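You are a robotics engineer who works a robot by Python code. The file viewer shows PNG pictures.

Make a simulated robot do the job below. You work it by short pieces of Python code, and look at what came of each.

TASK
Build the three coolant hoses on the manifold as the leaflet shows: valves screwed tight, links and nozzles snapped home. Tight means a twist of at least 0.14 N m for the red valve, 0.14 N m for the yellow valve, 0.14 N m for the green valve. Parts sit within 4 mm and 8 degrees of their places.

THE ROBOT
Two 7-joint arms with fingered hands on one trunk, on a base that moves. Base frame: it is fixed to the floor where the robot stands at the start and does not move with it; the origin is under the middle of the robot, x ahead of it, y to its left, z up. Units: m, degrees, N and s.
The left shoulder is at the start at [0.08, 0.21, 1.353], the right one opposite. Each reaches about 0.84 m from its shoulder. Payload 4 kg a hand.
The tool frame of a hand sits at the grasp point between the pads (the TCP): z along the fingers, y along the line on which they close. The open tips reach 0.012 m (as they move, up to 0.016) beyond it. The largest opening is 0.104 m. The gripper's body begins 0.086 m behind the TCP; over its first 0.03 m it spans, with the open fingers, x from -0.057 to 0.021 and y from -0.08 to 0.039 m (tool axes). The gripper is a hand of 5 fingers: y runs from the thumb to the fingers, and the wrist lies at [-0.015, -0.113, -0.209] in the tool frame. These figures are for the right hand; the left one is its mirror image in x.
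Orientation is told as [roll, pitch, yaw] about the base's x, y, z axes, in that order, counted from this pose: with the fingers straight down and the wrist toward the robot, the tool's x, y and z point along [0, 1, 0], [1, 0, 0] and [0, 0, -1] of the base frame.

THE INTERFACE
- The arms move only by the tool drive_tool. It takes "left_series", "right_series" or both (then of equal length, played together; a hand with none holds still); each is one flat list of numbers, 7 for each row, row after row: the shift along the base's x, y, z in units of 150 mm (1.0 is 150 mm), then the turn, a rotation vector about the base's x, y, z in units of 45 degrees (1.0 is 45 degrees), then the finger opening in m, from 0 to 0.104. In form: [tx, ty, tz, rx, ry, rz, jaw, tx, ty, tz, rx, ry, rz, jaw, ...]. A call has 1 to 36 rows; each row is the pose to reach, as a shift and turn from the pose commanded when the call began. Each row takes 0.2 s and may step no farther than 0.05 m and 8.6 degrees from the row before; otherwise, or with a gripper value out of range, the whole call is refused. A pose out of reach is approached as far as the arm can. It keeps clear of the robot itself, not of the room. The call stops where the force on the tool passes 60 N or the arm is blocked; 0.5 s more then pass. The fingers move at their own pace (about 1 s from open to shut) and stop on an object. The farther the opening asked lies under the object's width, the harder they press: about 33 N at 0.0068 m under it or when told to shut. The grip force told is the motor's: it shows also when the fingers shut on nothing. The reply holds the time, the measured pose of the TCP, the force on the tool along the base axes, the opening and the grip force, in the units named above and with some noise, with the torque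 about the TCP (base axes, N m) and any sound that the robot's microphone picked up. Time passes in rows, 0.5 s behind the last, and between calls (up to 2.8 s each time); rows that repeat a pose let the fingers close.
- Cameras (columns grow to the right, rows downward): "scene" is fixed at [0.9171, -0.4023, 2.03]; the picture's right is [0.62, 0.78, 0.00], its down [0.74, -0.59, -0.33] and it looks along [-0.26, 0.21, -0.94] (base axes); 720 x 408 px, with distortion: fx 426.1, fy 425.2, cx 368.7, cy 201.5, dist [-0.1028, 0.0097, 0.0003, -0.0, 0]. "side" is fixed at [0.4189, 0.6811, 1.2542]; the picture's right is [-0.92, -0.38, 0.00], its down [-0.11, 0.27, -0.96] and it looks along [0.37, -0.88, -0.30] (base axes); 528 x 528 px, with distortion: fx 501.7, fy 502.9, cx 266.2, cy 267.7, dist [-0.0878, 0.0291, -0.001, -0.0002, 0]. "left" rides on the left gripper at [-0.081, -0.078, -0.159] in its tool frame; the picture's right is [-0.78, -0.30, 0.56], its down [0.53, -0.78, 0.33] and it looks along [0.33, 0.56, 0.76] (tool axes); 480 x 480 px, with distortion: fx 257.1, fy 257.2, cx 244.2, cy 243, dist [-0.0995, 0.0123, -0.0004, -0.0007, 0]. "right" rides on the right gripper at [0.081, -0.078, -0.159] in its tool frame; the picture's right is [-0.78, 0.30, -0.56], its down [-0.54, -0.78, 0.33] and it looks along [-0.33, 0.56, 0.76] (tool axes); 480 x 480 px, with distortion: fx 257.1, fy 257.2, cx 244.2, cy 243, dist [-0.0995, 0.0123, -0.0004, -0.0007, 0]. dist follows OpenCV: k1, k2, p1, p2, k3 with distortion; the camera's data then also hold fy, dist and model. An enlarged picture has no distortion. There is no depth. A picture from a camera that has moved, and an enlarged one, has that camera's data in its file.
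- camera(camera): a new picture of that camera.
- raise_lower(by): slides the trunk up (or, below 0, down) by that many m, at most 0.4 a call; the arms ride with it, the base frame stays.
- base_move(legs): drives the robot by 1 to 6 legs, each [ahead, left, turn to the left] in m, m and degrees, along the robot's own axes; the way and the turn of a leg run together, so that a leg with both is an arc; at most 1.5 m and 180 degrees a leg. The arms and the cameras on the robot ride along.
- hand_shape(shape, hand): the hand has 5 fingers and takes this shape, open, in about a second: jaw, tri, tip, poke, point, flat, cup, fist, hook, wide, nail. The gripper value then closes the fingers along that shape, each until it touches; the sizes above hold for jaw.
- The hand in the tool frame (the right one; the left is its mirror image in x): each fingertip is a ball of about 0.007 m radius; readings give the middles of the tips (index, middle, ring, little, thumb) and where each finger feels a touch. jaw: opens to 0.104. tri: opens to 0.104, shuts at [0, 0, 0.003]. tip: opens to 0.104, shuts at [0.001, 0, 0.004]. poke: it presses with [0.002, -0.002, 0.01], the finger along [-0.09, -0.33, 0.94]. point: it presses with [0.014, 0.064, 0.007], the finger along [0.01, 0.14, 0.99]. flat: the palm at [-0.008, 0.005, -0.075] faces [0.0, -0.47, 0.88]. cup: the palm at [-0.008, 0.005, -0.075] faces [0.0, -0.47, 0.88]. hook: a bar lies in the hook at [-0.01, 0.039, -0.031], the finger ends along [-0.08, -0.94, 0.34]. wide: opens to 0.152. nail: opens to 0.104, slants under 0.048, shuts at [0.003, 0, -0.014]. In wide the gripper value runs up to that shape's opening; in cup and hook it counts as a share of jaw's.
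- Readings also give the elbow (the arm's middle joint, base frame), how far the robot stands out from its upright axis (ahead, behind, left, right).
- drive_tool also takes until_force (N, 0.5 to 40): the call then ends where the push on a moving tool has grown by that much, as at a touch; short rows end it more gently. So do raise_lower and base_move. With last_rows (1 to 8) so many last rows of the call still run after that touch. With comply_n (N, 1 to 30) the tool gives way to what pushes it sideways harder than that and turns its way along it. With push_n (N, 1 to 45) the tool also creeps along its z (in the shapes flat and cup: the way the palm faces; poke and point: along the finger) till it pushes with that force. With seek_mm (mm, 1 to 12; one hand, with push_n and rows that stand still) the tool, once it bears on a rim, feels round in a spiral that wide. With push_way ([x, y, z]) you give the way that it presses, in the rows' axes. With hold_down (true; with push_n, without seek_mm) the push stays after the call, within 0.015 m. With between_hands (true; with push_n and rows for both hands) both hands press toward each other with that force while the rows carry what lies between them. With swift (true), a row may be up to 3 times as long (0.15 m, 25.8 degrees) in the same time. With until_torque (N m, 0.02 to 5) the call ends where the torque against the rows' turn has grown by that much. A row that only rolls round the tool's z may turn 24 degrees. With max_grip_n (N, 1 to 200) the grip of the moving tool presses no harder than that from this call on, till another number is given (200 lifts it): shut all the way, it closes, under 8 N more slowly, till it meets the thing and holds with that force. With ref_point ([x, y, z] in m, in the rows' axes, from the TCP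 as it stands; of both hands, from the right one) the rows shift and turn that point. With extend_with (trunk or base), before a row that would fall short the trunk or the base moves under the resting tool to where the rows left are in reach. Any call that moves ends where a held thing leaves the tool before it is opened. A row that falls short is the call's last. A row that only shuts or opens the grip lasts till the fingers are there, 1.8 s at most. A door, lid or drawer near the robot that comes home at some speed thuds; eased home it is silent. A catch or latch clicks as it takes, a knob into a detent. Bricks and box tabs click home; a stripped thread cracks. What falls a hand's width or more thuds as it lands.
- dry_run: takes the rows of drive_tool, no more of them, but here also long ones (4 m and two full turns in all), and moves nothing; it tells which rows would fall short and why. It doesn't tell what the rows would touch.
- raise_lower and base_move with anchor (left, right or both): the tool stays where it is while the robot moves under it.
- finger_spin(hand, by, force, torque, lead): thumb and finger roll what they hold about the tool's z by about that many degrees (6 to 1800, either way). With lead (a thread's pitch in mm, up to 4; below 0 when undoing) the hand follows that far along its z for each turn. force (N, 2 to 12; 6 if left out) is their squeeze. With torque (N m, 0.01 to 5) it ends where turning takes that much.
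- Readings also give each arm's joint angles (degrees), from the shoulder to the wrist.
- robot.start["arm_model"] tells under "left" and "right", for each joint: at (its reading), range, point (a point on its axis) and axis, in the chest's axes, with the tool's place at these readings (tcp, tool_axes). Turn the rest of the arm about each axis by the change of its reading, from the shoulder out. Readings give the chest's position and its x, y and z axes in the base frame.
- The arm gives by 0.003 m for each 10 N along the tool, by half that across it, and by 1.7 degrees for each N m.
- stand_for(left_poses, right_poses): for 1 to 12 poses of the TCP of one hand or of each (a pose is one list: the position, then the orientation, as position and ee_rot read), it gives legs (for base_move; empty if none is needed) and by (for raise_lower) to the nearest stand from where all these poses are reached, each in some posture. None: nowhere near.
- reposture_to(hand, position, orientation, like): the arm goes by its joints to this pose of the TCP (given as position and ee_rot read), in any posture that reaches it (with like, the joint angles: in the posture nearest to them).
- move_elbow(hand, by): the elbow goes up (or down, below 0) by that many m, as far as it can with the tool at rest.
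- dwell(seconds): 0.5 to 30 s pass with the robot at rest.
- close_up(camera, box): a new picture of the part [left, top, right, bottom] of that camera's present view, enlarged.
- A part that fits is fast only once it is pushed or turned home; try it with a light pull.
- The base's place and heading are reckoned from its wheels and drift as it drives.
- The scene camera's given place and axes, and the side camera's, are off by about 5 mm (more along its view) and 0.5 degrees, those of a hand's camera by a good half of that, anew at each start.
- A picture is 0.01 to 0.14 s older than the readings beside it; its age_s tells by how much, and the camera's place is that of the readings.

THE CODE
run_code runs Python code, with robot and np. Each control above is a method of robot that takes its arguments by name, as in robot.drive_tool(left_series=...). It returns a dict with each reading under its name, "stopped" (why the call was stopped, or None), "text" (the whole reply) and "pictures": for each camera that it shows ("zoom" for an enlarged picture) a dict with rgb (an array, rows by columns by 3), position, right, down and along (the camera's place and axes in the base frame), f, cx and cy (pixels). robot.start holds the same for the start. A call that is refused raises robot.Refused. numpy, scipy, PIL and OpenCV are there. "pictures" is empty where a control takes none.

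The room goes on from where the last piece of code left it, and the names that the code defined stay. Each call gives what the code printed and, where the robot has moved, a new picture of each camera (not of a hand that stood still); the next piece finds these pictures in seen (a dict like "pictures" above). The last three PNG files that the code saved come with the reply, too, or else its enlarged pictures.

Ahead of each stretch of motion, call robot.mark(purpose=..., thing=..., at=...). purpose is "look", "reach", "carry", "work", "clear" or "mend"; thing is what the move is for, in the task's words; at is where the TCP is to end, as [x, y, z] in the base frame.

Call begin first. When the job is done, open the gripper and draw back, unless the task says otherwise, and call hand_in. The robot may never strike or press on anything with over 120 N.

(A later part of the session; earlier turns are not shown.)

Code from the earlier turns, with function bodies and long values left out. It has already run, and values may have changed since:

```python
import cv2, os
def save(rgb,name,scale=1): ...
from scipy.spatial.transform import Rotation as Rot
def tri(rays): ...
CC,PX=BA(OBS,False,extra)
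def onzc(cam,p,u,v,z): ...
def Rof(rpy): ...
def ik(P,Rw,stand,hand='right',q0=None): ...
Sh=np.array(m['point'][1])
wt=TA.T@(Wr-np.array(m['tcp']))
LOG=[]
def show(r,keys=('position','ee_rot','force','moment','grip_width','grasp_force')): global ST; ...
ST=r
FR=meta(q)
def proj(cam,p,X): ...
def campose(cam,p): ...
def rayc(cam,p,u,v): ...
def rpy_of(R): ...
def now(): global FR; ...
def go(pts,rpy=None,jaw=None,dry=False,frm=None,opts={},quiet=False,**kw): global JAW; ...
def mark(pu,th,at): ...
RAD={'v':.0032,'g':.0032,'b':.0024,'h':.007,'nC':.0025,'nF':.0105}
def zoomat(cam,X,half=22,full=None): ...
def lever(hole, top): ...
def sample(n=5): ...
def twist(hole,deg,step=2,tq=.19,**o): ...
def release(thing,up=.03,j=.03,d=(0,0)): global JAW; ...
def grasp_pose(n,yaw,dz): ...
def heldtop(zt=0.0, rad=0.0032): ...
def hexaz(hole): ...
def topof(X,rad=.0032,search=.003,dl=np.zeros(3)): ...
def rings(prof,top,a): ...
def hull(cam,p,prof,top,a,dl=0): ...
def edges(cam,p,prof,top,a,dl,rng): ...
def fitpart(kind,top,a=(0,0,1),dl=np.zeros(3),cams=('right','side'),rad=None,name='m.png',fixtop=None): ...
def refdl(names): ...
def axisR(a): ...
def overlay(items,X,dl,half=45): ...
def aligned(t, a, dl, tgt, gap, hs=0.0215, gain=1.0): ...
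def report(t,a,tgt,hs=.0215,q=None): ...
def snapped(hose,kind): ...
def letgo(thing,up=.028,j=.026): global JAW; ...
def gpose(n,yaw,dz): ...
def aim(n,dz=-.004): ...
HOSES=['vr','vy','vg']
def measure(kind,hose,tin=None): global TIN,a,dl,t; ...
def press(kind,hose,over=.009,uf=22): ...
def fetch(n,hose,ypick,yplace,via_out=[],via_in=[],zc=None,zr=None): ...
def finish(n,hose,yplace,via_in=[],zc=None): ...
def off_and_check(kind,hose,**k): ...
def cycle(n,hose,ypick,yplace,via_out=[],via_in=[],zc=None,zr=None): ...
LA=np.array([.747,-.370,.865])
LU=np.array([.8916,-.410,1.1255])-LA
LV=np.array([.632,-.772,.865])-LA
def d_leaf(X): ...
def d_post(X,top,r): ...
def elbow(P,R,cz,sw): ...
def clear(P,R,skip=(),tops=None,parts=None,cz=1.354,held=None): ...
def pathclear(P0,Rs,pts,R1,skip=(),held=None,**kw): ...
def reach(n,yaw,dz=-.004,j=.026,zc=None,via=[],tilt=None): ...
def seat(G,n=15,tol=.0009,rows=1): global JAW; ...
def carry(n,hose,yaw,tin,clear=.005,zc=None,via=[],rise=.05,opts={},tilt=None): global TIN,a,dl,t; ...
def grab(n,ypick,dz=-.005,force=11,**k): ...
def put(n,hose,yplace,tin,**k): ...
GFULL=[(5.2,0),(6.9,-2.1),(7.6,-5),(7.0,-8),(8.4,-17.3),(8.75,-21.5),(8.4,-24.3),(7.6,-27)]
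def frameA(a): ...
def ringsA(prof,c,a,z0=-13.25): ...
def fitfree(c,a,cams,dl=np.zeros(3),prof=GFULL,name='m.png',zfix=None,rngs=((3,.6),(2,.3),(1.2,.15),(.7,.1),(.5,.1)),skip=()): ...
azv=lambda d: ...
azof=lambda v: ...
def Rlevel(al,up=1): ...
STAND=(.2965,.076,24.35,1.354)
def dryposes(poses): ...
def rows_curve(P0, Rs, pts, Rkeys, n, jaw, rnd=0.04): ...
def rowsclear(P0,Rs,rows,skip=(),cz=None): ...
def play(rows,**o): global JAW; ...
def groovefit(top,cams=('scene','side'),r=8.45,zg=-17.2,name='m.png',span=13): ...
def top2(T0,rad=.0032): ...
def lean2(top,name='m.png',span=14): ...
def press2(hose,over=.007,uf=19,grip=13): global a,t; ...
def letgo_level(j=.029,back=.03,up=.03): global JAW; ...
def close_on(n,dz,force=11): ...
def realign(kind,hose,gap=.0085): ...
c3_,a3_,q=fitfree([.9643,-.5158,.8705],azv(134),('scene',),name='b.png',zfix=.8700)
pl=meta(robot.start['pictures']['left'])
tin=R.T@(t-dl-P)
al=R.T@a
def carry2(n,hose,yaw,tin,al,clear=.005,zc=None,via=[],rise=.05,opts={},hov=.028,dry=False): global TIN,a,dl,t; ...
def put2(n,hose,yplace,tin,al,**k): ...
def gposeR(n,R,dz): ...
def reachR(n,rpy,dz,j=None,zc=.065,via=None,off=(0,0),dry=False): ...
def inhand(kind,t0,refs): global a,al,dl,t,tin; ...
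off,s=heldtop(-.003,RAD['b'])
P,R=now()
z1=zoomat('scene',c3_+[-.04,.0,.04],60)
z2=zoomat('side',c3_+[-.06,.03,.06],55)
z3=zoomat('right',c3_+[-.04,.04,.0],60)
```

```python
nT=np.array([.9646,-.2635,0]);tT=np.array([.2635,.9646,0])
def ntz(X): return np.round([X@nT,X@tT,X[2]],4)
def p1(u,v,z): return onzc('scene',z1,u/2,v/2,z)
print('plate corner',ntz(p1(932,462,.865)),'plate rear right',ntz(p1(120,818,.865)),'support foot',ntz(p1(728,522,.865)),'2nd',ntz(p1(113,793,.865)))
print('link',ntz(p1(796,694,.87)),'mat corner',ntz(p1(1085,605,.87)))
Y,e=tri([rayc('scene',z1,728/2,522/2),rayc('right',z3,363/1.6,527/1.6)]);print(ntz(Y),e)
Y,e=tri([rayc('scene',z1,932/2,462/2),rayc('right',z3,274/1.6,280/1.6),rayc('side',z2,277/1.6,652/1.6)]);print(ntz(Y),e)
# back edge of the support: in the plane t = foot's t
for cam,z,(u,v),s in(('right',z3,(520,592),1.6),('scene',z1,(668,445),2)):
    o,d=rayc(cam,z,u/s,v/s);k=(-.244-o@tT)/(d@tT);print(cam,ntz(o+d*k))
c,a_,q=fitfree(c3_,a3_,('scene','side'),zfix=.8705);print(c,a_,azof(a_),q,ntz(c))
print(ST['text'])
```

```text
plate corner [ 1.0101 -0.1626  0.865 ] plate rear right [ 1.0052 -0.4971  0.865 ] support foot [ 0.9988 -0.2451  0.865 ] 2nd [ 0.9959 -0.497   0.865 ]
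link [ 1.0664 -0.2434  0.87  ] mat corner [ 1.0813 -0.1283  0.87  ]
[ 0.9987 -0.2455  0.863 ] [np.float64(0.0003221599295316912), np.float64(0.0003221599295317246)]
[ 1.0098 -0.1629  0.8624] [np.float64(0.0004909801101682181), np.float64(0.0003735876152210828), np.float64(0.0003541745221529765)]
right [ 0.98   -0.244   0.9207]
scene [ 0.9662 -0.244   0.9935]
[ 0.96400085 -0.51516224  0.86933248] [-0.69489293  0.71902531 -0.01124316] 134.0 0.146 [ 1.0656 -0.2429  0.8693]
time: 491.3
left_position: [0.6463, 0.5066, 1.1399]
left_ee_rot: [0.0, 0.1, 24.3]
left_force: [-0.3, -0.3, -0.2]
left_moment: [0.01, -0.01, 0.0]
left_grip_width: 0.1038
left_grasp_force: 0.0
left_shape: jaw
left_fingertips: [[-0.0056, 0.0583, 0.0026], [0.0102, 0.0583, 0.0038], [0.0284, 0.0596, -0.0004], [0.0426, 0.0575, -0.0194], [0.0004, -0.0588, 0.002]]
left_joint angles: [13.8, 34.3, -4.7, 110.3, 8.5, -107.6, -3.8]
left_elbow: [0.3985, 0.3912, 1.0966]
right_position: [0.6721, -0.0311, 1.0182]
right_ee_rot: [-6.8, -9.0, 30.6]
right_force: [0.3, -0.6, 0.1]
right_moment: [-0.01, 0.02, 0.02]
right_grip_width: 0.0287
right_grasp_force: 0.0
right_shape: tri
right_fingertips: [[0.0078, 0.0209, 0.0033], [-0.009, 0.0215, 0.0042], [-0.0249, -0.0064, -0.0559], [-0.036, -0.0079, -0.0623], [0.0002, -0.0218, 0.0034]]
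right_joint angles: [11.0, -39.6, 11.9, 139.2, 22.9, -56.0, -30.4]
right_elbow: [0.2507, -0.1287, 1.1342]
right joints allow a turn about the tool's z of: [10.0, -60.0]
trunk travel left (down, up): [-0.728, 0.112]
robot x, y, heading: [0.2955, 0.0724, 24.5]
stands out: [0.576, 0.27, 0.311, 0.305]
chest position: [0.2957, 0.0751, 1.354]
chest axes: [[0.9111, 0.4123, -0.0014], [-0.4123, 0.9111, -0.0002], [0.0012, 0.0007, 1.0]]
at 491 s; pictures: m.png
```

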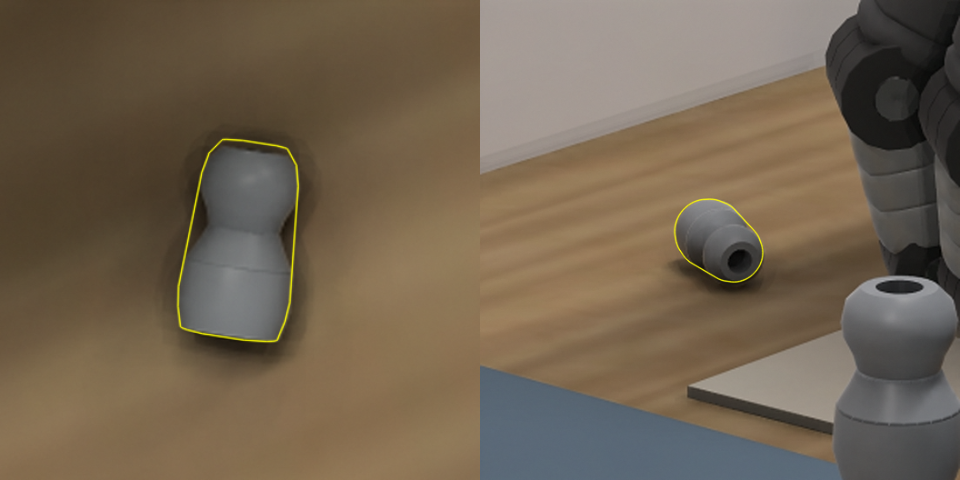

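```python
c3_=np.array([.9641,-.5152,.8693])
for L in LOG:
    if L.get('right_shape')=='tip' and L['right_grip_width']>.024: print(L['time'],L['right_grip_width'],L['right_fingertips'])
W3=lambda n,t_,z:nT*n+tT*t_+[0,0,z]
def d_poly(X,pts):
    return np.min(np.linalg.norm(X[:,None]-pts[None],axis=2),axis=1)
SUP=np.array([W3(.82+(.999-.82)*u+(.945-.82)*v,-.245,.863+(1.085-.863)*v) for u in np.linspace(0,1,46) for v in np.linspace(0,1,46) if u+v<=1.0001])
HT_=np.array([[.003,.027,.004,.008],[.004,.038,-.012,.01],[.004,.047,-.035,.011],[.006,.042,-.058,.011],[.008,.033,-.08,.013],[-.009,.003,-.037,.009],[-.011,.03,-.042,.011],
 [-.026,.003,-.037,.009],[-.028,.028,-.042,.011],[-.039,0,-.046,.009],[-.046,.02,-.052,.01],[-.011,.033,-.075,.012],[-.029,.03,-.078,.012],[-.046,.022,-.08,.012],
 [0,-.027,.003,.008],[0,-.036,-.015,.011],[0,-.04,-.045,.013],[0,-.043,-.07,.02],[-.002,-.045,-.095,.024],[-.035,0,-.1,.024],[0,0,-.1,.024],[-.035,-.03,-.115,.024],
 [-.015,-.06,-.138,.045],[-.015,-.085,-.172,.048],[-.015,-.113,-.209,.058],[.081,-.078,-.159,.028],[.04,-.085,-.165,.02]])
def clear3(P,R,cz,sws=(-45,0,45),H=HT_):
    X=P+H[:,:3]@R.T;r=H[:,3].copy();S=np.array([.2965,.076,cz])+Rot.from_euler('z',24.35,degrees=True).as_matrix()@Sh
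    for sw in sws:
        e,W,d=elbow(P,R,cz,sw);X=np.vstack([X,W+np.linspace(0,1,10)[1:,None]*(e-W),e+np.linspace(0,1,6)[1:,None]*(S-e)]);r=np.r_[r,[.047]*8,.06,[.06]*5]
    out={'leaf':d_leaf(X)-r,'sup':d_poly(X,SUP)-.003-r,'wall':1.19-X@nT-r}
    for k in HOSES: out[k]=d_post(X,PX[k],.011)-r
    for m in('nF','nN','nC'): out[m]=d_post(X,PX[m],.011)-r
    out['tab']=np.where(r>.0085,X[:,2]-r-np.where(X@tT>-.135,.87,.863),1)
    return {k:(round(v.min()*1000),int(v.argmin())) for k,v in out.items() if v.min()<.05},round(float(np.linalg.norm(P+R@wt-S)),3)
def Rend(yaw,phi,pit=0):
    R=Rof([0,pit,yaw]);return Rot.from_rotvec(azv(yaw)*np.radians(-phi)).as_matrix()@R
for yaw in(-46,-52):
  for phi in(20,25,30,35,40,45):
    R=Rend(yaw,phi);G=c3_-R@[.001,0,.004]
    q,e,el=ik(G,R,(*STAND[:3],1.154),q0=np.array([30,60,0,30,0,-80,50.]))
    print(yaw,phi,ntz(G+R@wt),clear3(G,R,1.154),round(e,1),q.round(0))
```

```text
19.8 0.0337 [[0.0002, 0.0248, 0.0043], [-0.0089, -0.0047, -0.0461], [-0.0253, -0.0068, -0.0543], [-0.0357, -0.0078, -0.0616], [-0.0004, -0.0259, 0.0038]]
21.1 0.0277 [[0.0002, 0.0212, 0.0036], [-0.0089, -0.0047, -0.0461], [-0.0253, -0.0068, -0.0543], [-0.0358, -0.0076, -0.0612], [-0.0005, -0.0211, 0.0031]]
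119.1 0.0503 [[0.0004, 0.0278, 0.0036], [-0.0073, -0.0042, -0.0479], [-0.0248, -0.007, -0.0564], [-0.0363, -0.0089, -0.0614], [-0.0008, -0.0219, 0.0009]]
120.4 0.0437 [[0.0004, 0.0278, 0.0036], [-0.0073, -0.0042, -0.0479], [-0.0248, -0.007, -0.0564], [-0.0363, -0.0089, -0.0614], [0.0004, -0.0301, 0.0024]]
123.1 0.0288 [[0.0003, 0.0214, 0.0045], [-0.0077, -0.0044, -0.0472], [-0.0252, -0.0073, -0.0548], [-0.0363, -0.0089, -0.0619], [-0.0001, -0.0224, 0.0025]]
130.0 0.0304 [[0.0012, 0.0219, 0.0037], [-0.0088, -0.0043, -0.0471], [-0.0249, -0.0073, -0.0549], [-0.037, -0.0083, -0.0619], [-0.0013, -0.023, 0.0038]]
134.1 0.0312 [[-0.0001, 0.0234, 0.0044], [-0.0088, -0.0043, -0.0471], [-0.0249, -0.0073, -0.0549], [-0.0363, -0.0087, -0.0614], [0.0007, -0.024, 0.0028]]
215.4 0.0316 [[-0.0001, 0.0221, 0.0045], [-0.0083, -0.0046, -0.048], [-0.0249, -0.0069, -0.0547], [-0.0357, -0.0079, -0.0617], [0.0004, -0.0232, 0.0032]]
219.3 0.0332 [[-0.0002, 0.0225, 0.0038], [-0.0083, -0.0046, -0.048], [-0.0249, -0.0069, -0.0547], [-0.0361, -0.0084, -0.0627], [-0.0001, -0.0238, 0.0034]]
272.3 0.0249 [[0.0001, 0.0186, 0.004], [-0.01, -0.0033, -0.047], [-0.0249, -0.0062, -0.0559], [-0.036, -0.008, -0.063], [-0.0005, -0.0204, 0.0033]]
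282.5 0.0286 [[-0.0001, 0.022, 0.0036], [-0.0086, -0.0047, -0.0468], [-0.0249, -0.0068, -0.0563], [-0.0359, -0.0073, -0.0626], [0.0005, -0.0222, 0.0029]]
292.7 0.0313 [[-0.0003, 0.023, 0.0036], [-0.0085, -0.0043, -0.0472], [-0.0251, -0.0067, -0.0563], [-0.0366, -0.0077, -0.0617], [0.0002, -0.0228, 0.0035]]
320.5 0.0268 [[0.0001, 0.0199, 0.0038], [-0.01, -0.0027, -0.047], [-0.0241, -0.0065, -0.0566], [-0.0367, -0.0077, -0.0626], [-0.0002, -0.0208, 0.0034]]
323.7 0.0268 [[0.0001, 0.0199, 0.0038], [-0.01, -0.0027, -0.047], [-0.0241, -0.0065, -0.0566], [-0.0367, -0.0077, -0.0626], [-0.0002, -0.0208, 0.0034]]
334.0 0.0284 [[-0.0005, 0.0209, 0.0043], [-0.0094, -0.0043, -0.0465], [-0.0246, -0.0069, -0.0554], [-0.0364, -0.0072, -0.062], [-0.0006, -0.0215, 0.0034]]
337.0 0.0284 [[-0.0005, 0.0209, 0.0043], [-0.0094, -0.0043, -0.0465], [-0.0246, -0.0069, -0.0554], [-0.0364, -0.0072, -0.062], [-0.0006, -0.0215, 0.0034]]
346.6 0.0257 [[-0.0007, 0.0203, 0.0041], [-0.0081, -0.0035, -0.0484], [-0.0256, -0.0068, -0.0565], [-0.0359, -0.0079, -0.0621], [-0.0001, -0.0212, 0.0032]]
349.2 0.0256 [[-0.0007, 0.0203, 0.0041], [-0.0078, -0.0032, -0.0475], [-0.0256, -0.0068, -0.0565], [-0.0359, -0.0079, -0.0621], [-0.0001, -0.0212, 0.0032]]
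358.2 0.0277 [[0.0002, 0.0212, 0.0047], [-0.0091, -0.0044, -0.0472], [-0.0248, -0.0067, -0.0552], [-0.0355, -0.0082, -0.062], [-0.0005, -0.021, 0.003]]
362.2 0.0277 [[0.0002, 0.0212, 0.0047], [-0.0091, -0.0044, -0.0472], [-0.0248, -0.0067, -0.0552], [-0.0355, -0.0082, -0.062], [-0.0005, -0.021, 0.003]]
368.8 0.0302 [[0.0003, 0.0214, 0.0047], [-0.0085, -0.0041, -0.0466], [-0.0249, -0.0078, -0.0561], [-0.0356, -0.0084, -0.0615], [-0.0001, -0.0226, 0.0031]]
-46 20 [ 0.9977 -0.1352  1.0751] ({'leaf': (-20, 56), 'sup': (36, 14), 'tab': (10, 1)}, 0.572) 0.0 [ 61.  68. -14.  29. -15. -65.  14.]
-46 25 [ 1.0068 -0.12    1.0693] ({'leaf': (-5, 56), 'sup': (36, 14), 'tab': (10, 1)}, 0.577) 0.0 [ 59.  69. -17.  25. -18. -65.  16.]
-46 30 [ 1.0155 -0.1052  1.0619] ({'leaf': (11, 56), 'sup': (36, 14), 'tab': (9, 1)}, 0.582) 0.0 [ 58.  71. -20.  21. -21. -65.  18.]
-46 35 [ 1.0239 -0.0911  1.0531] ({'leaf': (26, 57), 'sup': (36, 14), 'tab': (8, 1)}, 0.588) 0.0 [ 56.  72. -22.  16. -24. -65.  20.]
-46 40 [ 1.0319 -0.0777  1.0429] ({'leaf': (42, 57), 'sup': (36, 14), 'tab': (7, 1)}, 0.595) 0.0 [ 53.  75. -25.   9. -26. -64.  23.]
-46 45 [ 1.0394 -0.0651  1.0314] ({'sup': (36, 14), 'nF': (46, 25), 'tab': (5, 1)}, 0.602) 3.2 [ 50.  76. -17.   4. -40. -63.  25.]
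-52 20 [ 1.0094 -0.1287  1.0751] ({'leaf': (-12, 56), 'sup': (38, 14), 'tab': (10, 1)}, 0.581) 0.0 [ 60.  71. -15.  23. -18. -66.  22.]
-52 25 [ 1.02   -0.1145  1.0693] ({'leaf': (5, 56), 'sup': (38, 14), 'tab': (10, 1)}, 0.588) 0.0 [ 58.  74. -18.  17. -20. -65.  24.]
-52 30 [ 1.0302 -0.1007  1.0619] ({'leaf': (22, 57), 'sup': (38, 14), 'tab': (9, 1)}, 0.595) 0.0 [ 55.  77. -21.   9. -22. -64.  26.]
-52 35 [ 1.04   -0.0876  1.0531] ({'leaf': (42, 57), 'sup': (38, 14), 'tab': (8, 1)}, 0.603) 3.9 [ 52.  78. -11.   4. -37. -64.  28.]
-52 40 [ 1.0494 -0.075   1.0429] ({'sup': (38, 14), 'wall': (49, 4), 'tab': (7, 1)}, 0.611) 10.5 [ 50.  77.   7.   4. -59. -65.  28.]
-52 45 [ 1.0581 -0.0633  1.0314] ({'sup': (38, 14), 'wall': (46, 4), 'tab': (5, 1)}, 0.62) 17.4 [ 49.  76.  18.   4. -75. -66.  28.]
at 491 s; pictures: none, as the robot has not moved
```

```python
RE=Rend(-44,35);GE=c3_-RE@[0,0,.0037];DZ=.234
print(rpy_of(RE),GE,clear3(GE,RE,1.354-DZ))
for dt in(.03,.05,.07,.09):
    res=[clear3(GE+tT*dt+[0,0,.04+DZ*u],RE,1.354-DZ*(1-u)) for u in np.linspace(0,1,9)]
    print(dt,min((v[0],k,v[1]) for r_ in res for k,v in r_[0].items() if k!='tab'),res[0][1])
P,R=now();P1=GE+tT*.07+[0,0,.04+DZ]
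rows=rows_curve(P,R,[P+[.07,-.035,.03],P1-nT*.14+tT*.08,P1],[(.12,R),(.9,RE)],18,.04,rnd=[.05,.1])
print([ (lambda c:(min(((v[0],k) for k,v in c[0].items()),default=None),c[1]))(clear3(P+rw[:3]*.15,Rot.from_rotvec(np.radians(rw[3:6]*45)).as_matrix()@R,1.354,sws=(-20,20))) for rw in rows])
more=[list(rows[-1])for i in range(2)]
more[0][:3]=(GE+[0,0,DZ+.025]-P)/.15;more[1][:3]=(GE+[0,0,DZ]-P)/.15
print(robot.dry_run(right_series=[float(x) for x in np.ravel(list(rows)+more)])['text'][:700])
```

```text
[-35.   0. -44.] [ 0.96557423 -0.51367339  0.87233086] ({'leaf': (21, 57), 'sup': (36, 14), 'tab': (7, 1)}, 0.579)
0.03 (38, 'leaf', 22) 0.57
0.05 (39, 'vg', 36) 0.566
0.07 (29, 'vg', 36) 0.564
0.09 (21, 'vg', 36) 0.562
max step 0.039 5.8
[((16, 'vg'), 0.174), ((22, 'vg'), 0.177), ((41, 'vg'), 0.183), (None, 0.194), (None, 0.205), (None, 0.22), (None, 0.239), (None, 0.261), (None, 0.287), (None, 0.317), (None, 0.351), (None, 0.389), ((41, 'leaf'), 0.431), ((26, 'leaf'), 0.474), ((34, 'leaf'), 0.512), ((49, 'leaf'), 0.541), (None, 0.558), (None, 0.564)]
every row is in reach
right fingertips at the last pose, as now bent (base frame): [[0.984, -0.526, 1.098], [0.975, -0.537, 1.107], [0.969, -0.502, 1.166], [0.964, -0.505, 1.177], [0.949, -0.501, 1.103]]
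at 491 s; pictures: scene, side
```

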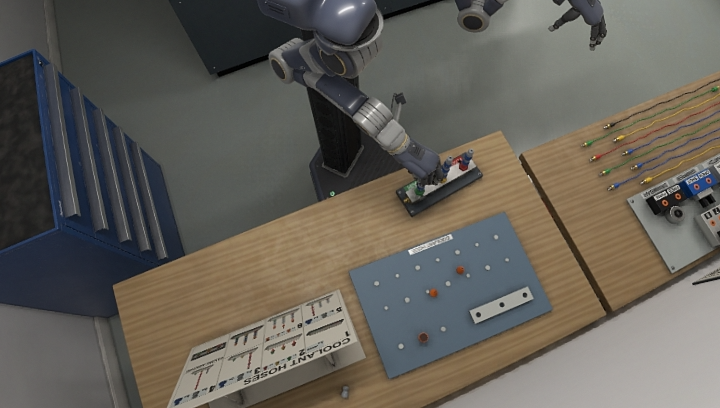

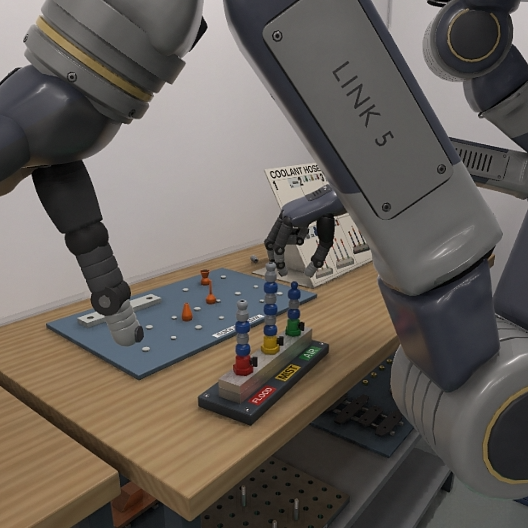

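```python
P1=GE+tT*.04+[0,0,.04+DZ]
mark('mend','grey link',GE)
r=robot.hand_shape(shape='tip',hand='right');show(r);JAW=.104
P,R=now()
rows=rows_curve(P,R,[P+[.07,-.035,.035],P1-nT*.10+tT*.125,P1],[(.12,R),(.9,RE)],18,.042,rnd=[.05,.1])
cl=[min([v[0] for k,v in clear3(P+rw[:3]*.15,Rot.from_rotvec(np.radians(rw[3:6]*45)).as_matrix()@R,1.354,sws=(-20,20))[0].items()]+[99]) for rw in rows];print(cl)
assert min(cl)>10
play(rows)
```

```text
t 492.2 stop: None position=[0.6721, -0.0309, 1.018] ee_rot=[-6.8, -9.0, 30.6] force=[-0.2, 0.5, 0.2] moment=[0.02, 0.0, 0.03] grip_width=0.1015 grasp_force=0.0
max step 0.04 5.8
[17, 23, 43, 99, 99, 99, 99, 99, 99, 99, 99, 99, 39, 28, 39, 99, 99, 99]
t 496.3 stop: None position=[0.9759, -0.478, 1.1454] ee_rot=[-35.2, 0.2, -44.0] force=[-0.5, -0.3, -0.4] moment=[-0.02, -0.03, 0.0] grip_width=0.042 grasp_force=0.1
   | right joints allow a turn about the tool's z of: [30.0, -50.0]
   at [ 0.9763 -0.4768  1.1456] q [45.2, 71.9, 14.9, 31.8, -53.6, -72.2, 5.0] elbow [0.716, -0.1766, 1.2414] chest z 1.353 tips [[-0.0001, 0.0274, 0.0038], [-0.0092, -0.004, -0.0469], [0.0001, -0.0287, 0.0026]]
at 496 s; pictures: scene, right, side
```

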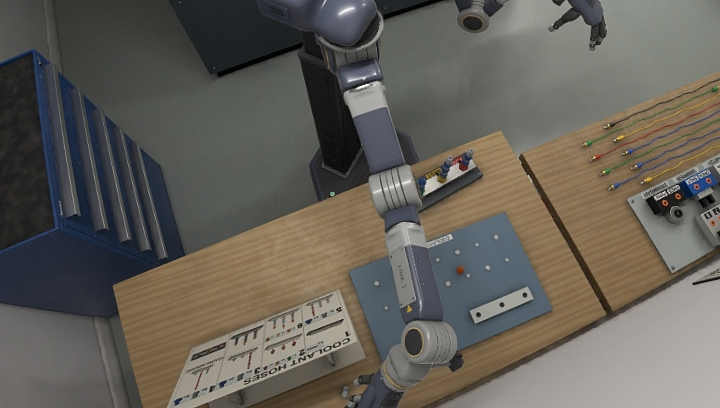

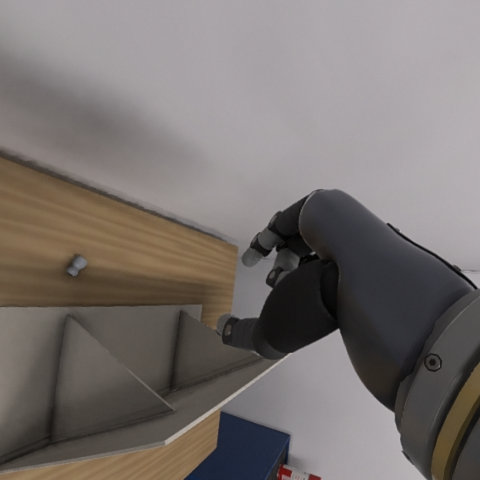

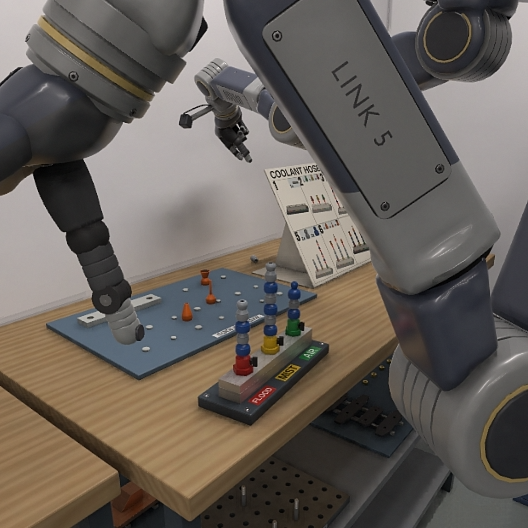

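```python
P,R=now();im=np.ascontiguousarray(cv2.resize(np.asarray(FR['rgb']).astype('uint8'),None,fx=2,fy=2,interpolation=cv2.INTER_CUBIC))
def pl(pts,col):
    pts=np.array(pts);X=np.vstack([np.linspace(a_,b_,15) for a_,b_ in zip(pts[:-1],pts[1:])]);uv=proj('right',FR,X)*2
    cv2.polylines(im,[(uv*16).astype('int32')],False,col,1,cv2.LINE_AA,4)
pl([LA+LU*.15,LA+LU,LA+LU+LV],(255,0,0));pl([W3(.84,-.245,.863),W3(.999,-.245,.863),W3(.945,-.245,1.085)],(0,255,0))
pl([W3(1.19,-.2,.862),W3(1.19,-.6,.862)],(0,0,255))
save(im,'o.png')
def clear4(P,R,e,S,H=HT_):
    W=P+R@wt;X=np.vstack([P+H[:,:3]@R.T,W+np.linspace(0,1,10)[1:,None]*(e-W),e+np.linspace(0,1,6)[1:,None]*(S-e)]);r=np.r_[H[:,3],[.05]*8,.065,[.06]*5]
    out={'leaf':d_leaf(X)-r,'sup':d_poly(X,SUP)-.003-r,'wall':1.19-X@nT-r}
    for k in HOSES+['nF','nN','nC']: out[k]=d_post(X,PX[k],.011)-r
    return {k:(round(v.min()*1000),int(v.argmin())) for k,v in out.items() if v.min()<.06}
S=np.array([.453,-.084,1.353]);e=np.array(ST['right_elbow'])
for u in np.linspace(0,DZ,7): print(round(u,3),clear4(P-[0,0,u],R,e-[0,0,u],S-[0,0,u]))
c,a_,q=fitfree(c3_,a3_,('right','side'),zfix=.8693);print(c,azof(a_),q)
```

```text
Traceback (most recent call last):
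  File "code113", line 2, in <module>
    P,R=now();im=np.ascontiguousarray(cv2.resize(np.asarray(FR['rgb']).astype('uint8'),None,fx=2,fy=2,interpolation=cv2.INTER_CUBIC))
                                                            ~~^^^^^^^
KeyError: 'rgb'
at 496 s; pictures: none, as the robot has not moved
```

```python
P,R=now();im=np.ascontiguousarray(cv2.resize(np.asarray(robot.camera(camera='right')['pictures']['right']['rgb']).astype('uint8'),None,fx=2,fy=2,interpolation=cv2.INTER_CUBIC))
def pl(pts,col):
    pts=np.array(pts);X=np.vstack([np.linspace(a_,b_,15) for a_,b_ in zip(pts[:-1],pts[1:])]);uv=proj('right',FR,X)*2
    cv2.polylines(im,[(uv*16).astype('int32')],False,col,1,cv2.LINE_AA,4)
pl([LA+LU*.15,LA+LU,LA+LU+LV],(255,0,0));pl([W3(.84,-.245,.863),W3(.999,-.245,.863),W3(.945,-.245,1.085)],(0,255,0))
pl([W3(1.19,-.2,.862),W3(1.19,-.6,.862)],(0,0,255))
save(im,'o.png')
def clear4(P,R,e,S,H=HT_):
    W=P+R@wt;X=np.vstack([P+H[:,:3]@R.T,W+np.linspace(0,1,10)[1:,None]*(e-W),e+np.linspace(0,1,6)[1:,None]*(S-e)]);r=np.r_[H[:,3],[.05]*8,.065,[.06]*5]
    out={'leaf':d_leaf(X)-r,'sup':d_poly(X,SUP)-.003-r,'wall':1.19-X@nT-r}
    for k in HOSES+['nF','nN','nC']: out[k]=d_post(X,PX[k],.011)-r
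    return {k:(round(v.min()*1000),int(v.argmin())) for k,v in out.items() if v.min()<.06}
S=np.array([.453,-.084,1.353]);e=np.array(ST['right_elbow'])
for u in np.linspace(0,DZ,7): print(round(u,3),clear4(P-[0,0,u],R,e-[0,0,u],S-[0,0,u]))
c,a_,q=fitfree(c3_,a3_,('right','side'),zfix=.8693);print(c,azof(a_),q)
```

```text
0.0 {'wall': (55, 4)}
0.039 {'leaf': (57, 15), 'wall': (55, 4)}
0.078 {'leaf': (58, 17), 'wall': (55, 4)}
0.117 {'leaf': (46, 22), 'wall': (55, 4)}
0.156 {'leaf': (43, 22), 'wall': (55, 4)}
0.195 {'leaf': (51, 23), 'wall': (55, 4)}
0.234 {'wall': (55, 4)}
[ 0.96306945 -0.51391522  0.86986351] 133.6 0.144
at 496 s; pictures: o.png, m.png
```

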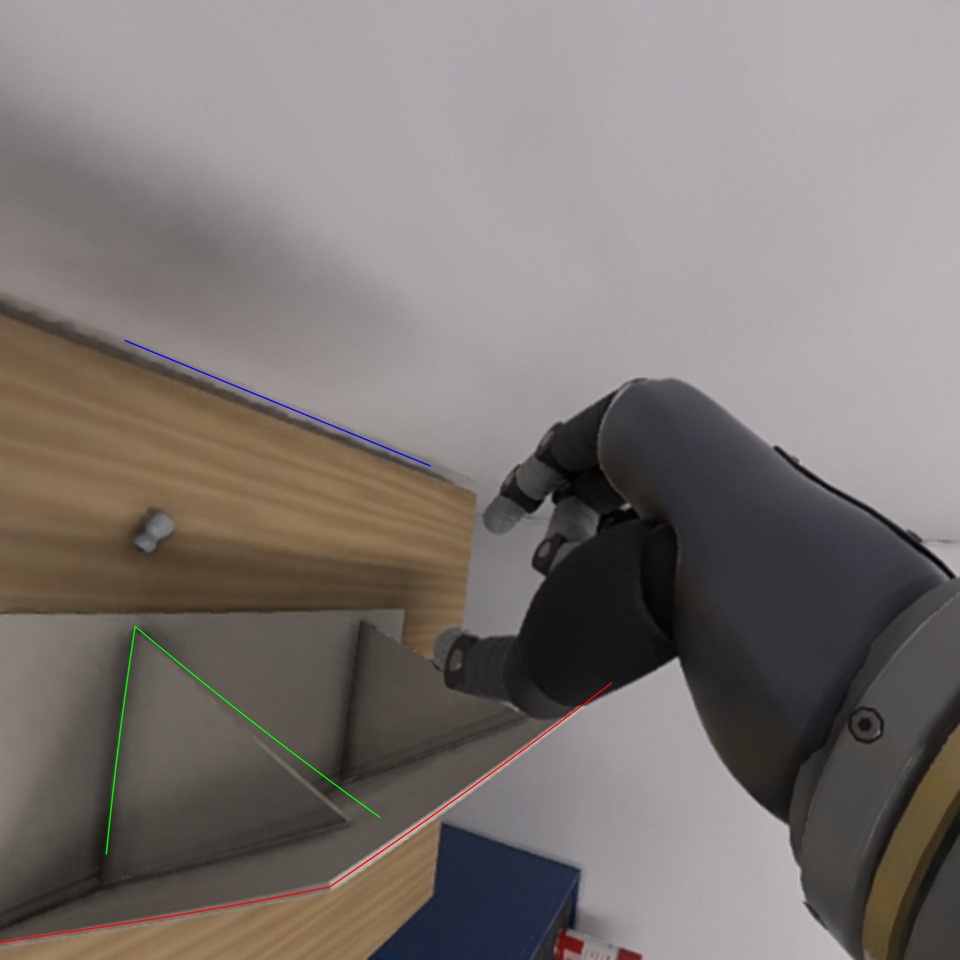

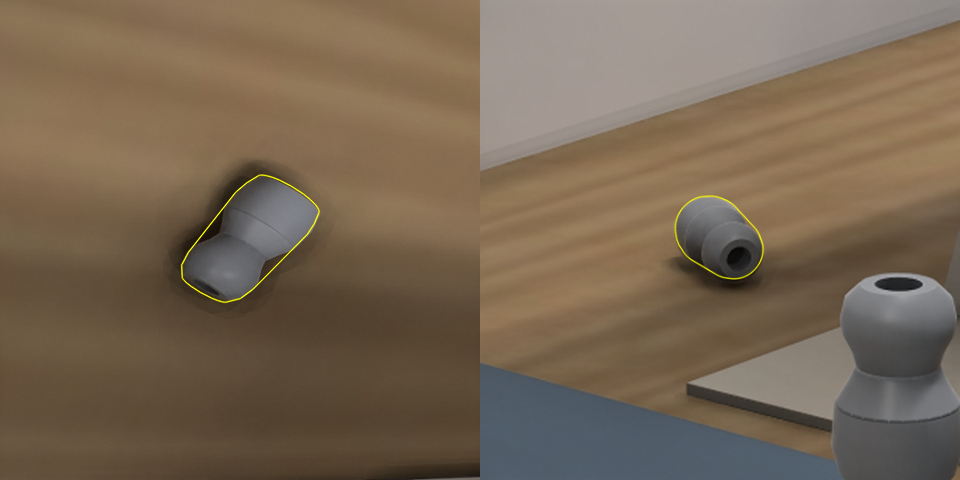

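```python
mark('mend','grey link',GE)
r=robot.raise_lower(by=-DZ);show(r);print(r['chest position'],r['left_position'],r['right_elbow'],r['right_joint angles'])
P,R=now();print(P,rpy_of(R))
c,a_,q=fitfree(c3_,a3_,('right',),zfix=.8693);print(c,azof(a_),q)
za=zoomat('right',(P+c)/2,70);save(za['rgb'],'r.png',1.5)
```

```text
t 499.7 stop: None position=[0.9757, -0.4773, 0.9098] ee_rot=[-35.2, 0.2, -44.0] force=[-0.3, -0.2, -0.1] moment=[0.0, -0.02, 0.01] grip_width=0.042 grasp_force=0.2
[0.2959, 0.0744, 1.1205] [0.6461, 0.5058, 0.9066] [0.7136, -0.1771, 1.0099] [45.2, 71.9, 14.7, 31.5, -53.6, -72.1, 5.3]
[ 0.97713754 -0.4764514   0.91196014] [-35.13176115   0.15957247 -44.04333325]
[ 0.96424242 -0.51529141  0.86925081] 134.1 0.034
at 500 s; pictures: scene, right, left, side, m.png, r.png
```

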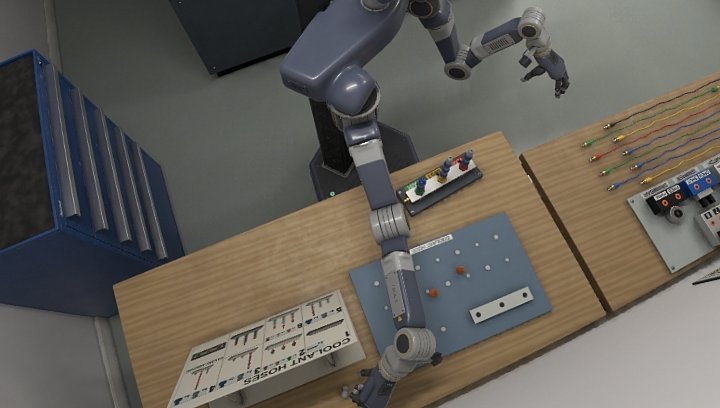

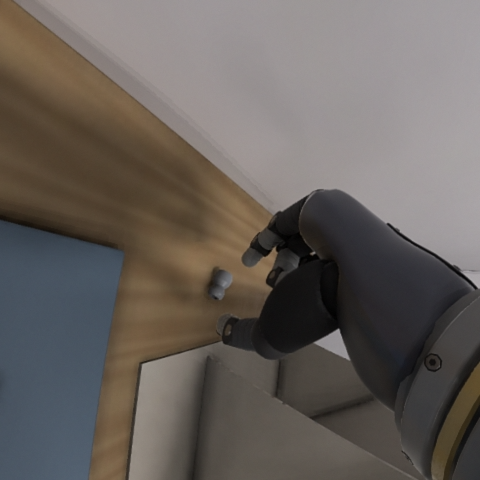

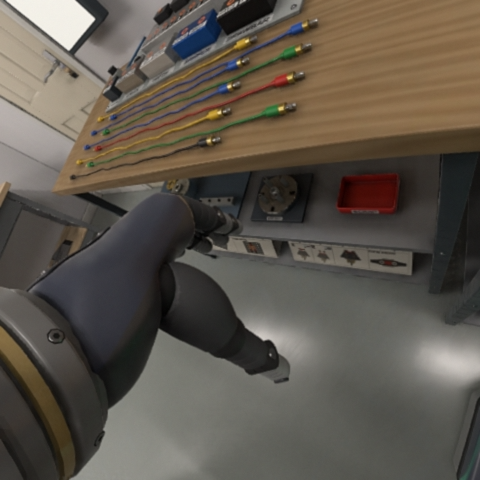

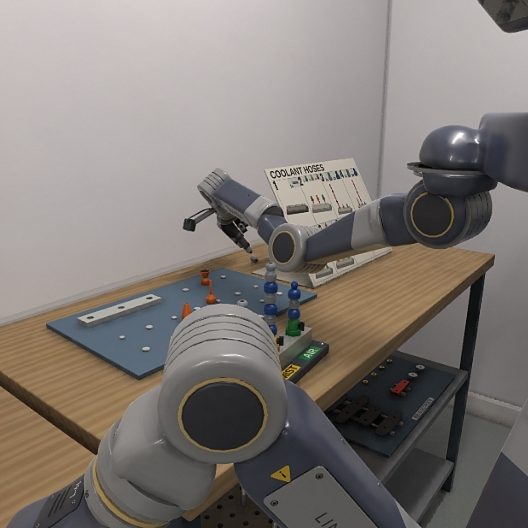

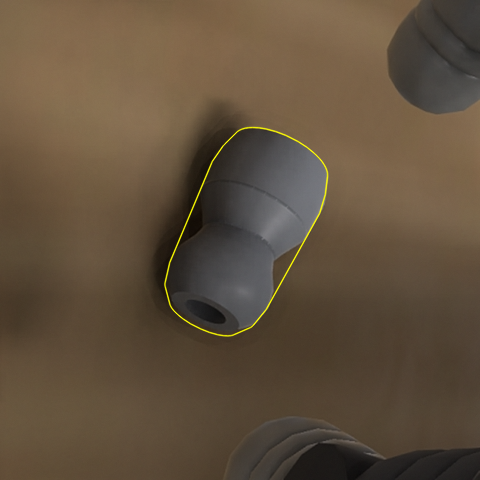

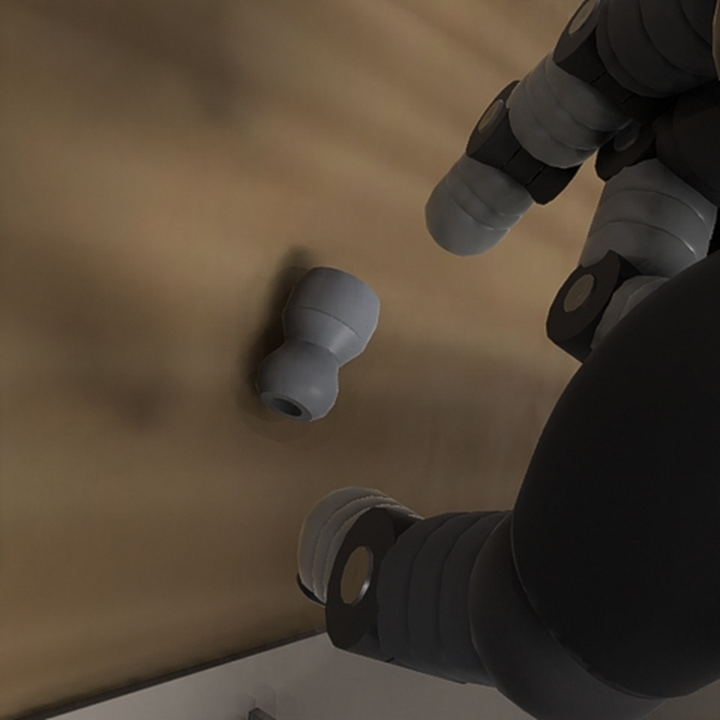

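```python
c3_=c.copy();a3_=a_.copy()
RE=Rend(-45,35);PINE=np.array([0,-.0005,.0033]);GE=c3_-RE@PINE
mark('mend','grey link',GE)
go([GE+[0,0,.022]+tT*.004,GE+[0,0,.0025]],rpy_of(RE),acc=.008,vend=.005,rnd=.02)
P,R=now();c,a_,q=fitfree(c3_,a3_,('right',),zfix=.8693,name=None);print(c,azof(a_),q,'in tool',(R.T@(c-P)*1000).round(1),(R.T@a_).round(2))
za=zoomat('right',c,55);zs=zoomat('side',c+[0,0,.008],16)
save(np.hstack([cv2.resize(za['rgb'],(600,600),interpolation=cv2.INTER_CUBIC),cv2.resize(zs['rgb'],(600,600),interpolation=cv2.INTER_CUBIC)]),'a.png')
print(ST['right_fingertips'],clear4(P,R,np.array(ST['right_elbow']),S-[0,0,DZ]))
```

```text
t 501.9 stop: None position=[0.9643, -0.5151, 0.8728] ee_rot=[-35.1, -0.1, -45.0] force=[0.4, 0.5, -0.6] moment=[0.03, -0.03, -0.05] grip_width=0.042 grasp_force=0.1
   | right joints allow a turn about the tool's z of: [20.0, -40.0]
   at [ 0.965  -0.5134  0.8755] [-3.512e+01 -3.000e-02 -4.516e+01] err mm [-0.9  1.   1. ] q [49.8, 71.7, 14.2, 24.1, -54.0, -65.4, 9.1] elbow [0.7059, -0.2009, 1.0078] chest z 1.1204
[ 0.96211669 -0.51874537  0.8692658 ] 135.1 0.024 in tool [-1.2  1.8  8.4] [ 0.03 -1.    0.05]
[[-0.0001, 0.0274, 0.0038], [-0.0092, -0.004, -0.0469], [-0.0249, -0.0064, -0.0559], [-0.036, -0.0079, -0.0623], [0.0001, -0.0287, 0.0026]] {'leaf': (40, 28), 'sup': (36, 14), 'wall': (56, 4)}
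at 502 s; pictures: scene, right, side, a.png
```

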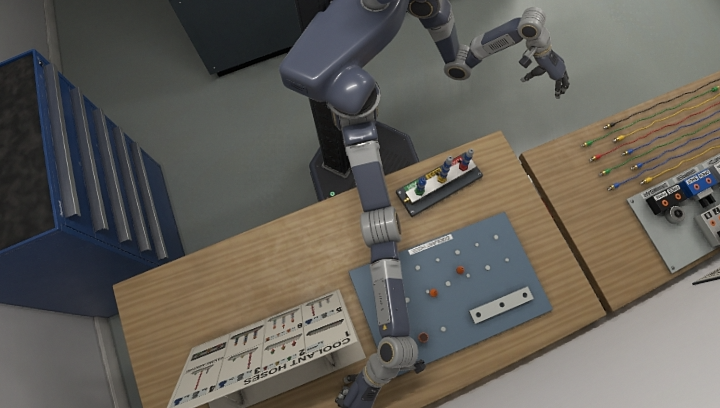

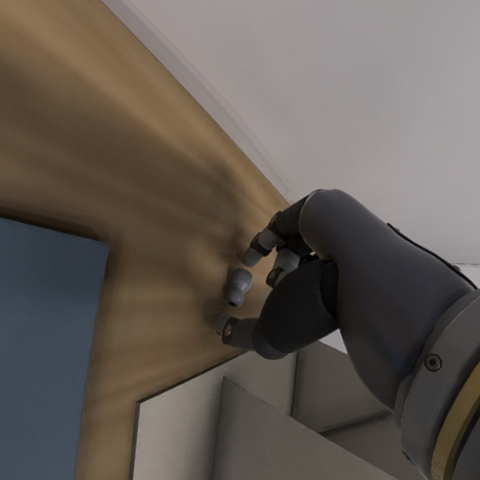

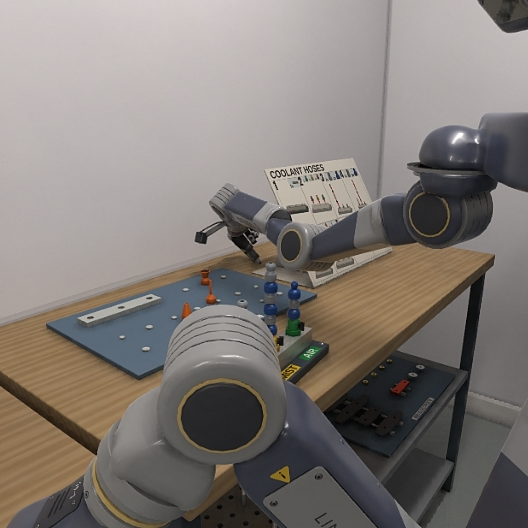

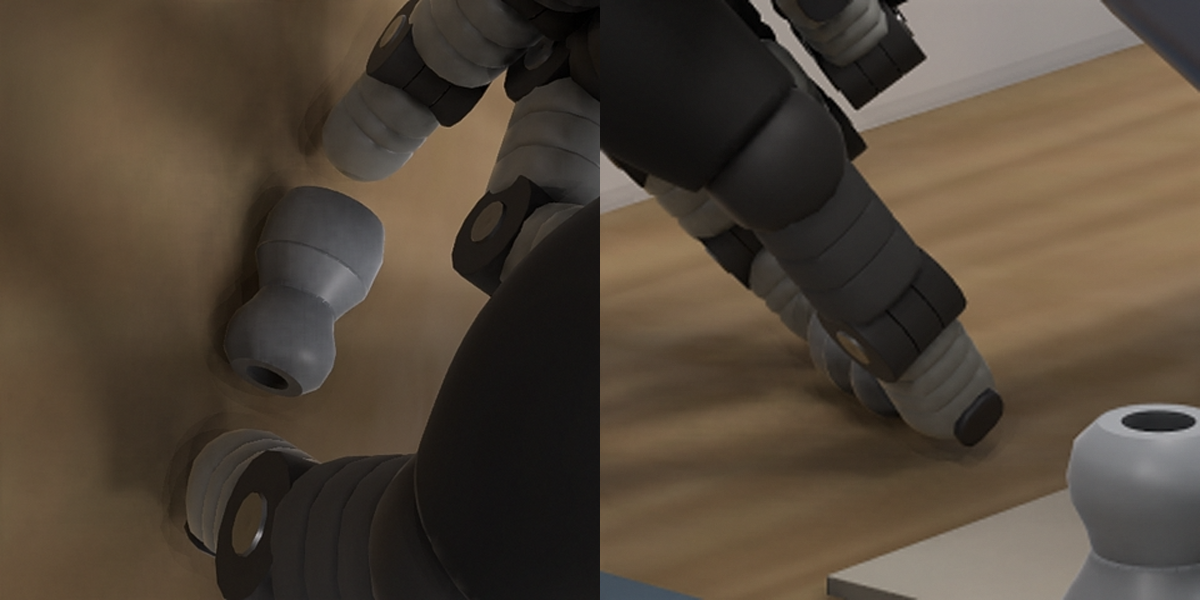

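```python
P,R=now();tips=np.array(ST['right_fingertips'])
zs=zoomat('side',c3_+[0,0,.008],16);im=np.ascontiguousarray(cv2.resize(np.asarray(zs['rgb']).astype('uint8'),None,fx=2,fy=2,interpolation=cv2.INTER_CUBIC))
Rs_,ts_=campose('side',zs)
for X,col,rr in((P+R@tips[4],(255,255,0),.007),(P+R@tips[0],(0,255,255),.007)):
    uv=proj('side',zs,X)*2+.5;rp=zs['f']*rr/((X-ts_)@Rs_[:,2])*2;cv2.circle(im,(int(uv[0]*16),int(uv[1]*16)),int(rp*16),col,1,cv2.LINE_AA,4);print(uv,rp)
cv2.polylines(im,[((cv2.convexHull(proj('side',zs,ringsA(GFULL,c3_,a3_)).astype('float32'))[:,0]*2+.5)*16).astype('int32')],True,(255,0,0),1,cv2.LINE_AA,4)
save(im,'o.png')
c,a_,q=fitfree(c,a_,('right',),name='m.png');print(c,azof(a_),q,'in tool',(R.T@(c-P)*1000).round(1),(R.T@a_).round(2), P)
```

```text
[641.8668399  656.25694744] 78.44063067395481
[431.7731078  503.60634298] 75.62447219003654
[ 0.96197716 -0.51922169  0.86900982] 135.8 0.031 in tool [-1.4  2.   8.9] [ 0.03 -1.    0.07] [ 0.96499549 -0.51335427  0.87547983]
at 502 s; pictures: o.png, m.png
```

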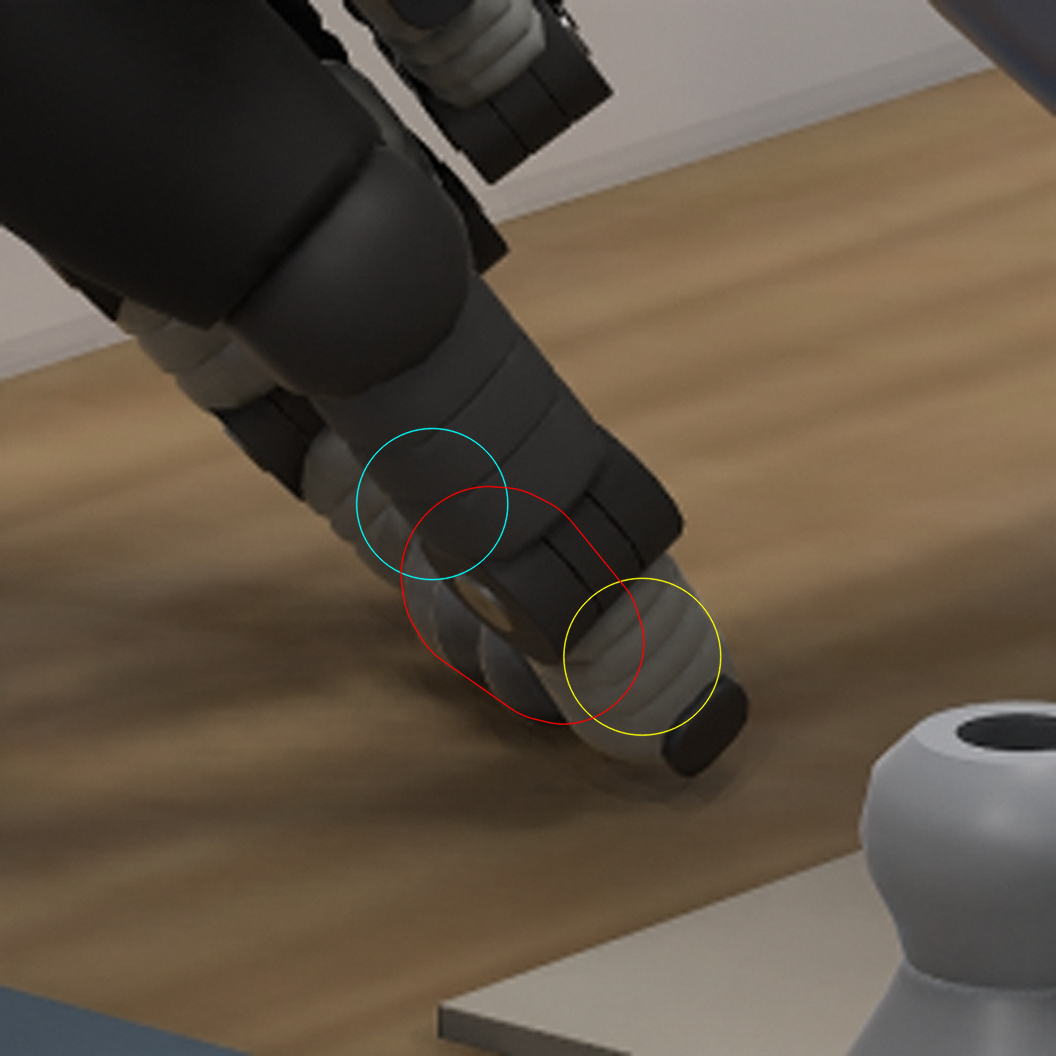

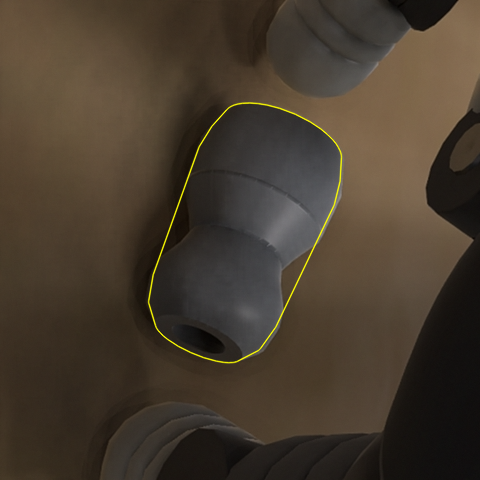

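```python
for k in (3,5,7):
    c0_=P+R@(np.array([-1.5,1.8,8.4])-k*np.array([-.41,.40,.82]))/1000
    c,a_,q=fitfree(c0_,a3_,('right',),name='m.png',rngs=((1,.3),(.7,.15),(.5,.1),(.4,.1)));print(k,azof(a_),q,'in tool',(R.T@(c-P)*1000).round(1),(R.T@a_).round(2))
```

```text
3 135.6 0.028 in tool [-1.3  2.   8.8] [ 0.03 -1.    0.06]
5 135.4 0.029 in tool [-1.3  1.9  8.7] [ 0.03 -1.    0.06]
7 124.9 0.09 in tool [ 1.8 -1.1  2.3] [ 0.12 -0.98 -0.13]
at 502 s; pictures: m.png
```

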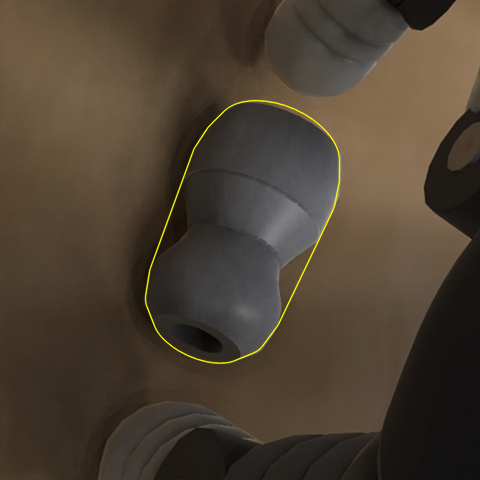

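```python
P,R=now();seat(P+azv(45)*.001-[0,0,.0005],6,rows=2)
P,R=now();za=zoomat('right',P+R@[0,0,.003],45);zs=zoomat('side',c3_+[0,0,.008],16)
save(np.hstack([cv2.resize(za['rgb'],(600,600),interpolation=cv2.INTER_CUBIC),cv2.resize(zs['rgb'],(600,600),interpolation=cv2.INTER_CUBIC)]),'a.png')
```

```text
t 503.8 stop: None force=[0.0, 0.7, -0.4] grip_width=0.0211 grasp_force=5.6
   | right_mean force: [-0.03, 0.02, -0.15]
   | right_touch: [[0.0, 0.0156, 0.002], -, -, -, [-0.0006, -0.0107, 0.002]]
   | right joints allow a turn about the tool's z of: [20.0, -40.0]
   tips [[0.0, 0.0161, 0.0023], [-0.0084, -0.0039, -0.0495], [0.0, -0.0173, 0.0034]]
at 504 s; pictures: scene, right, side, a.png
```

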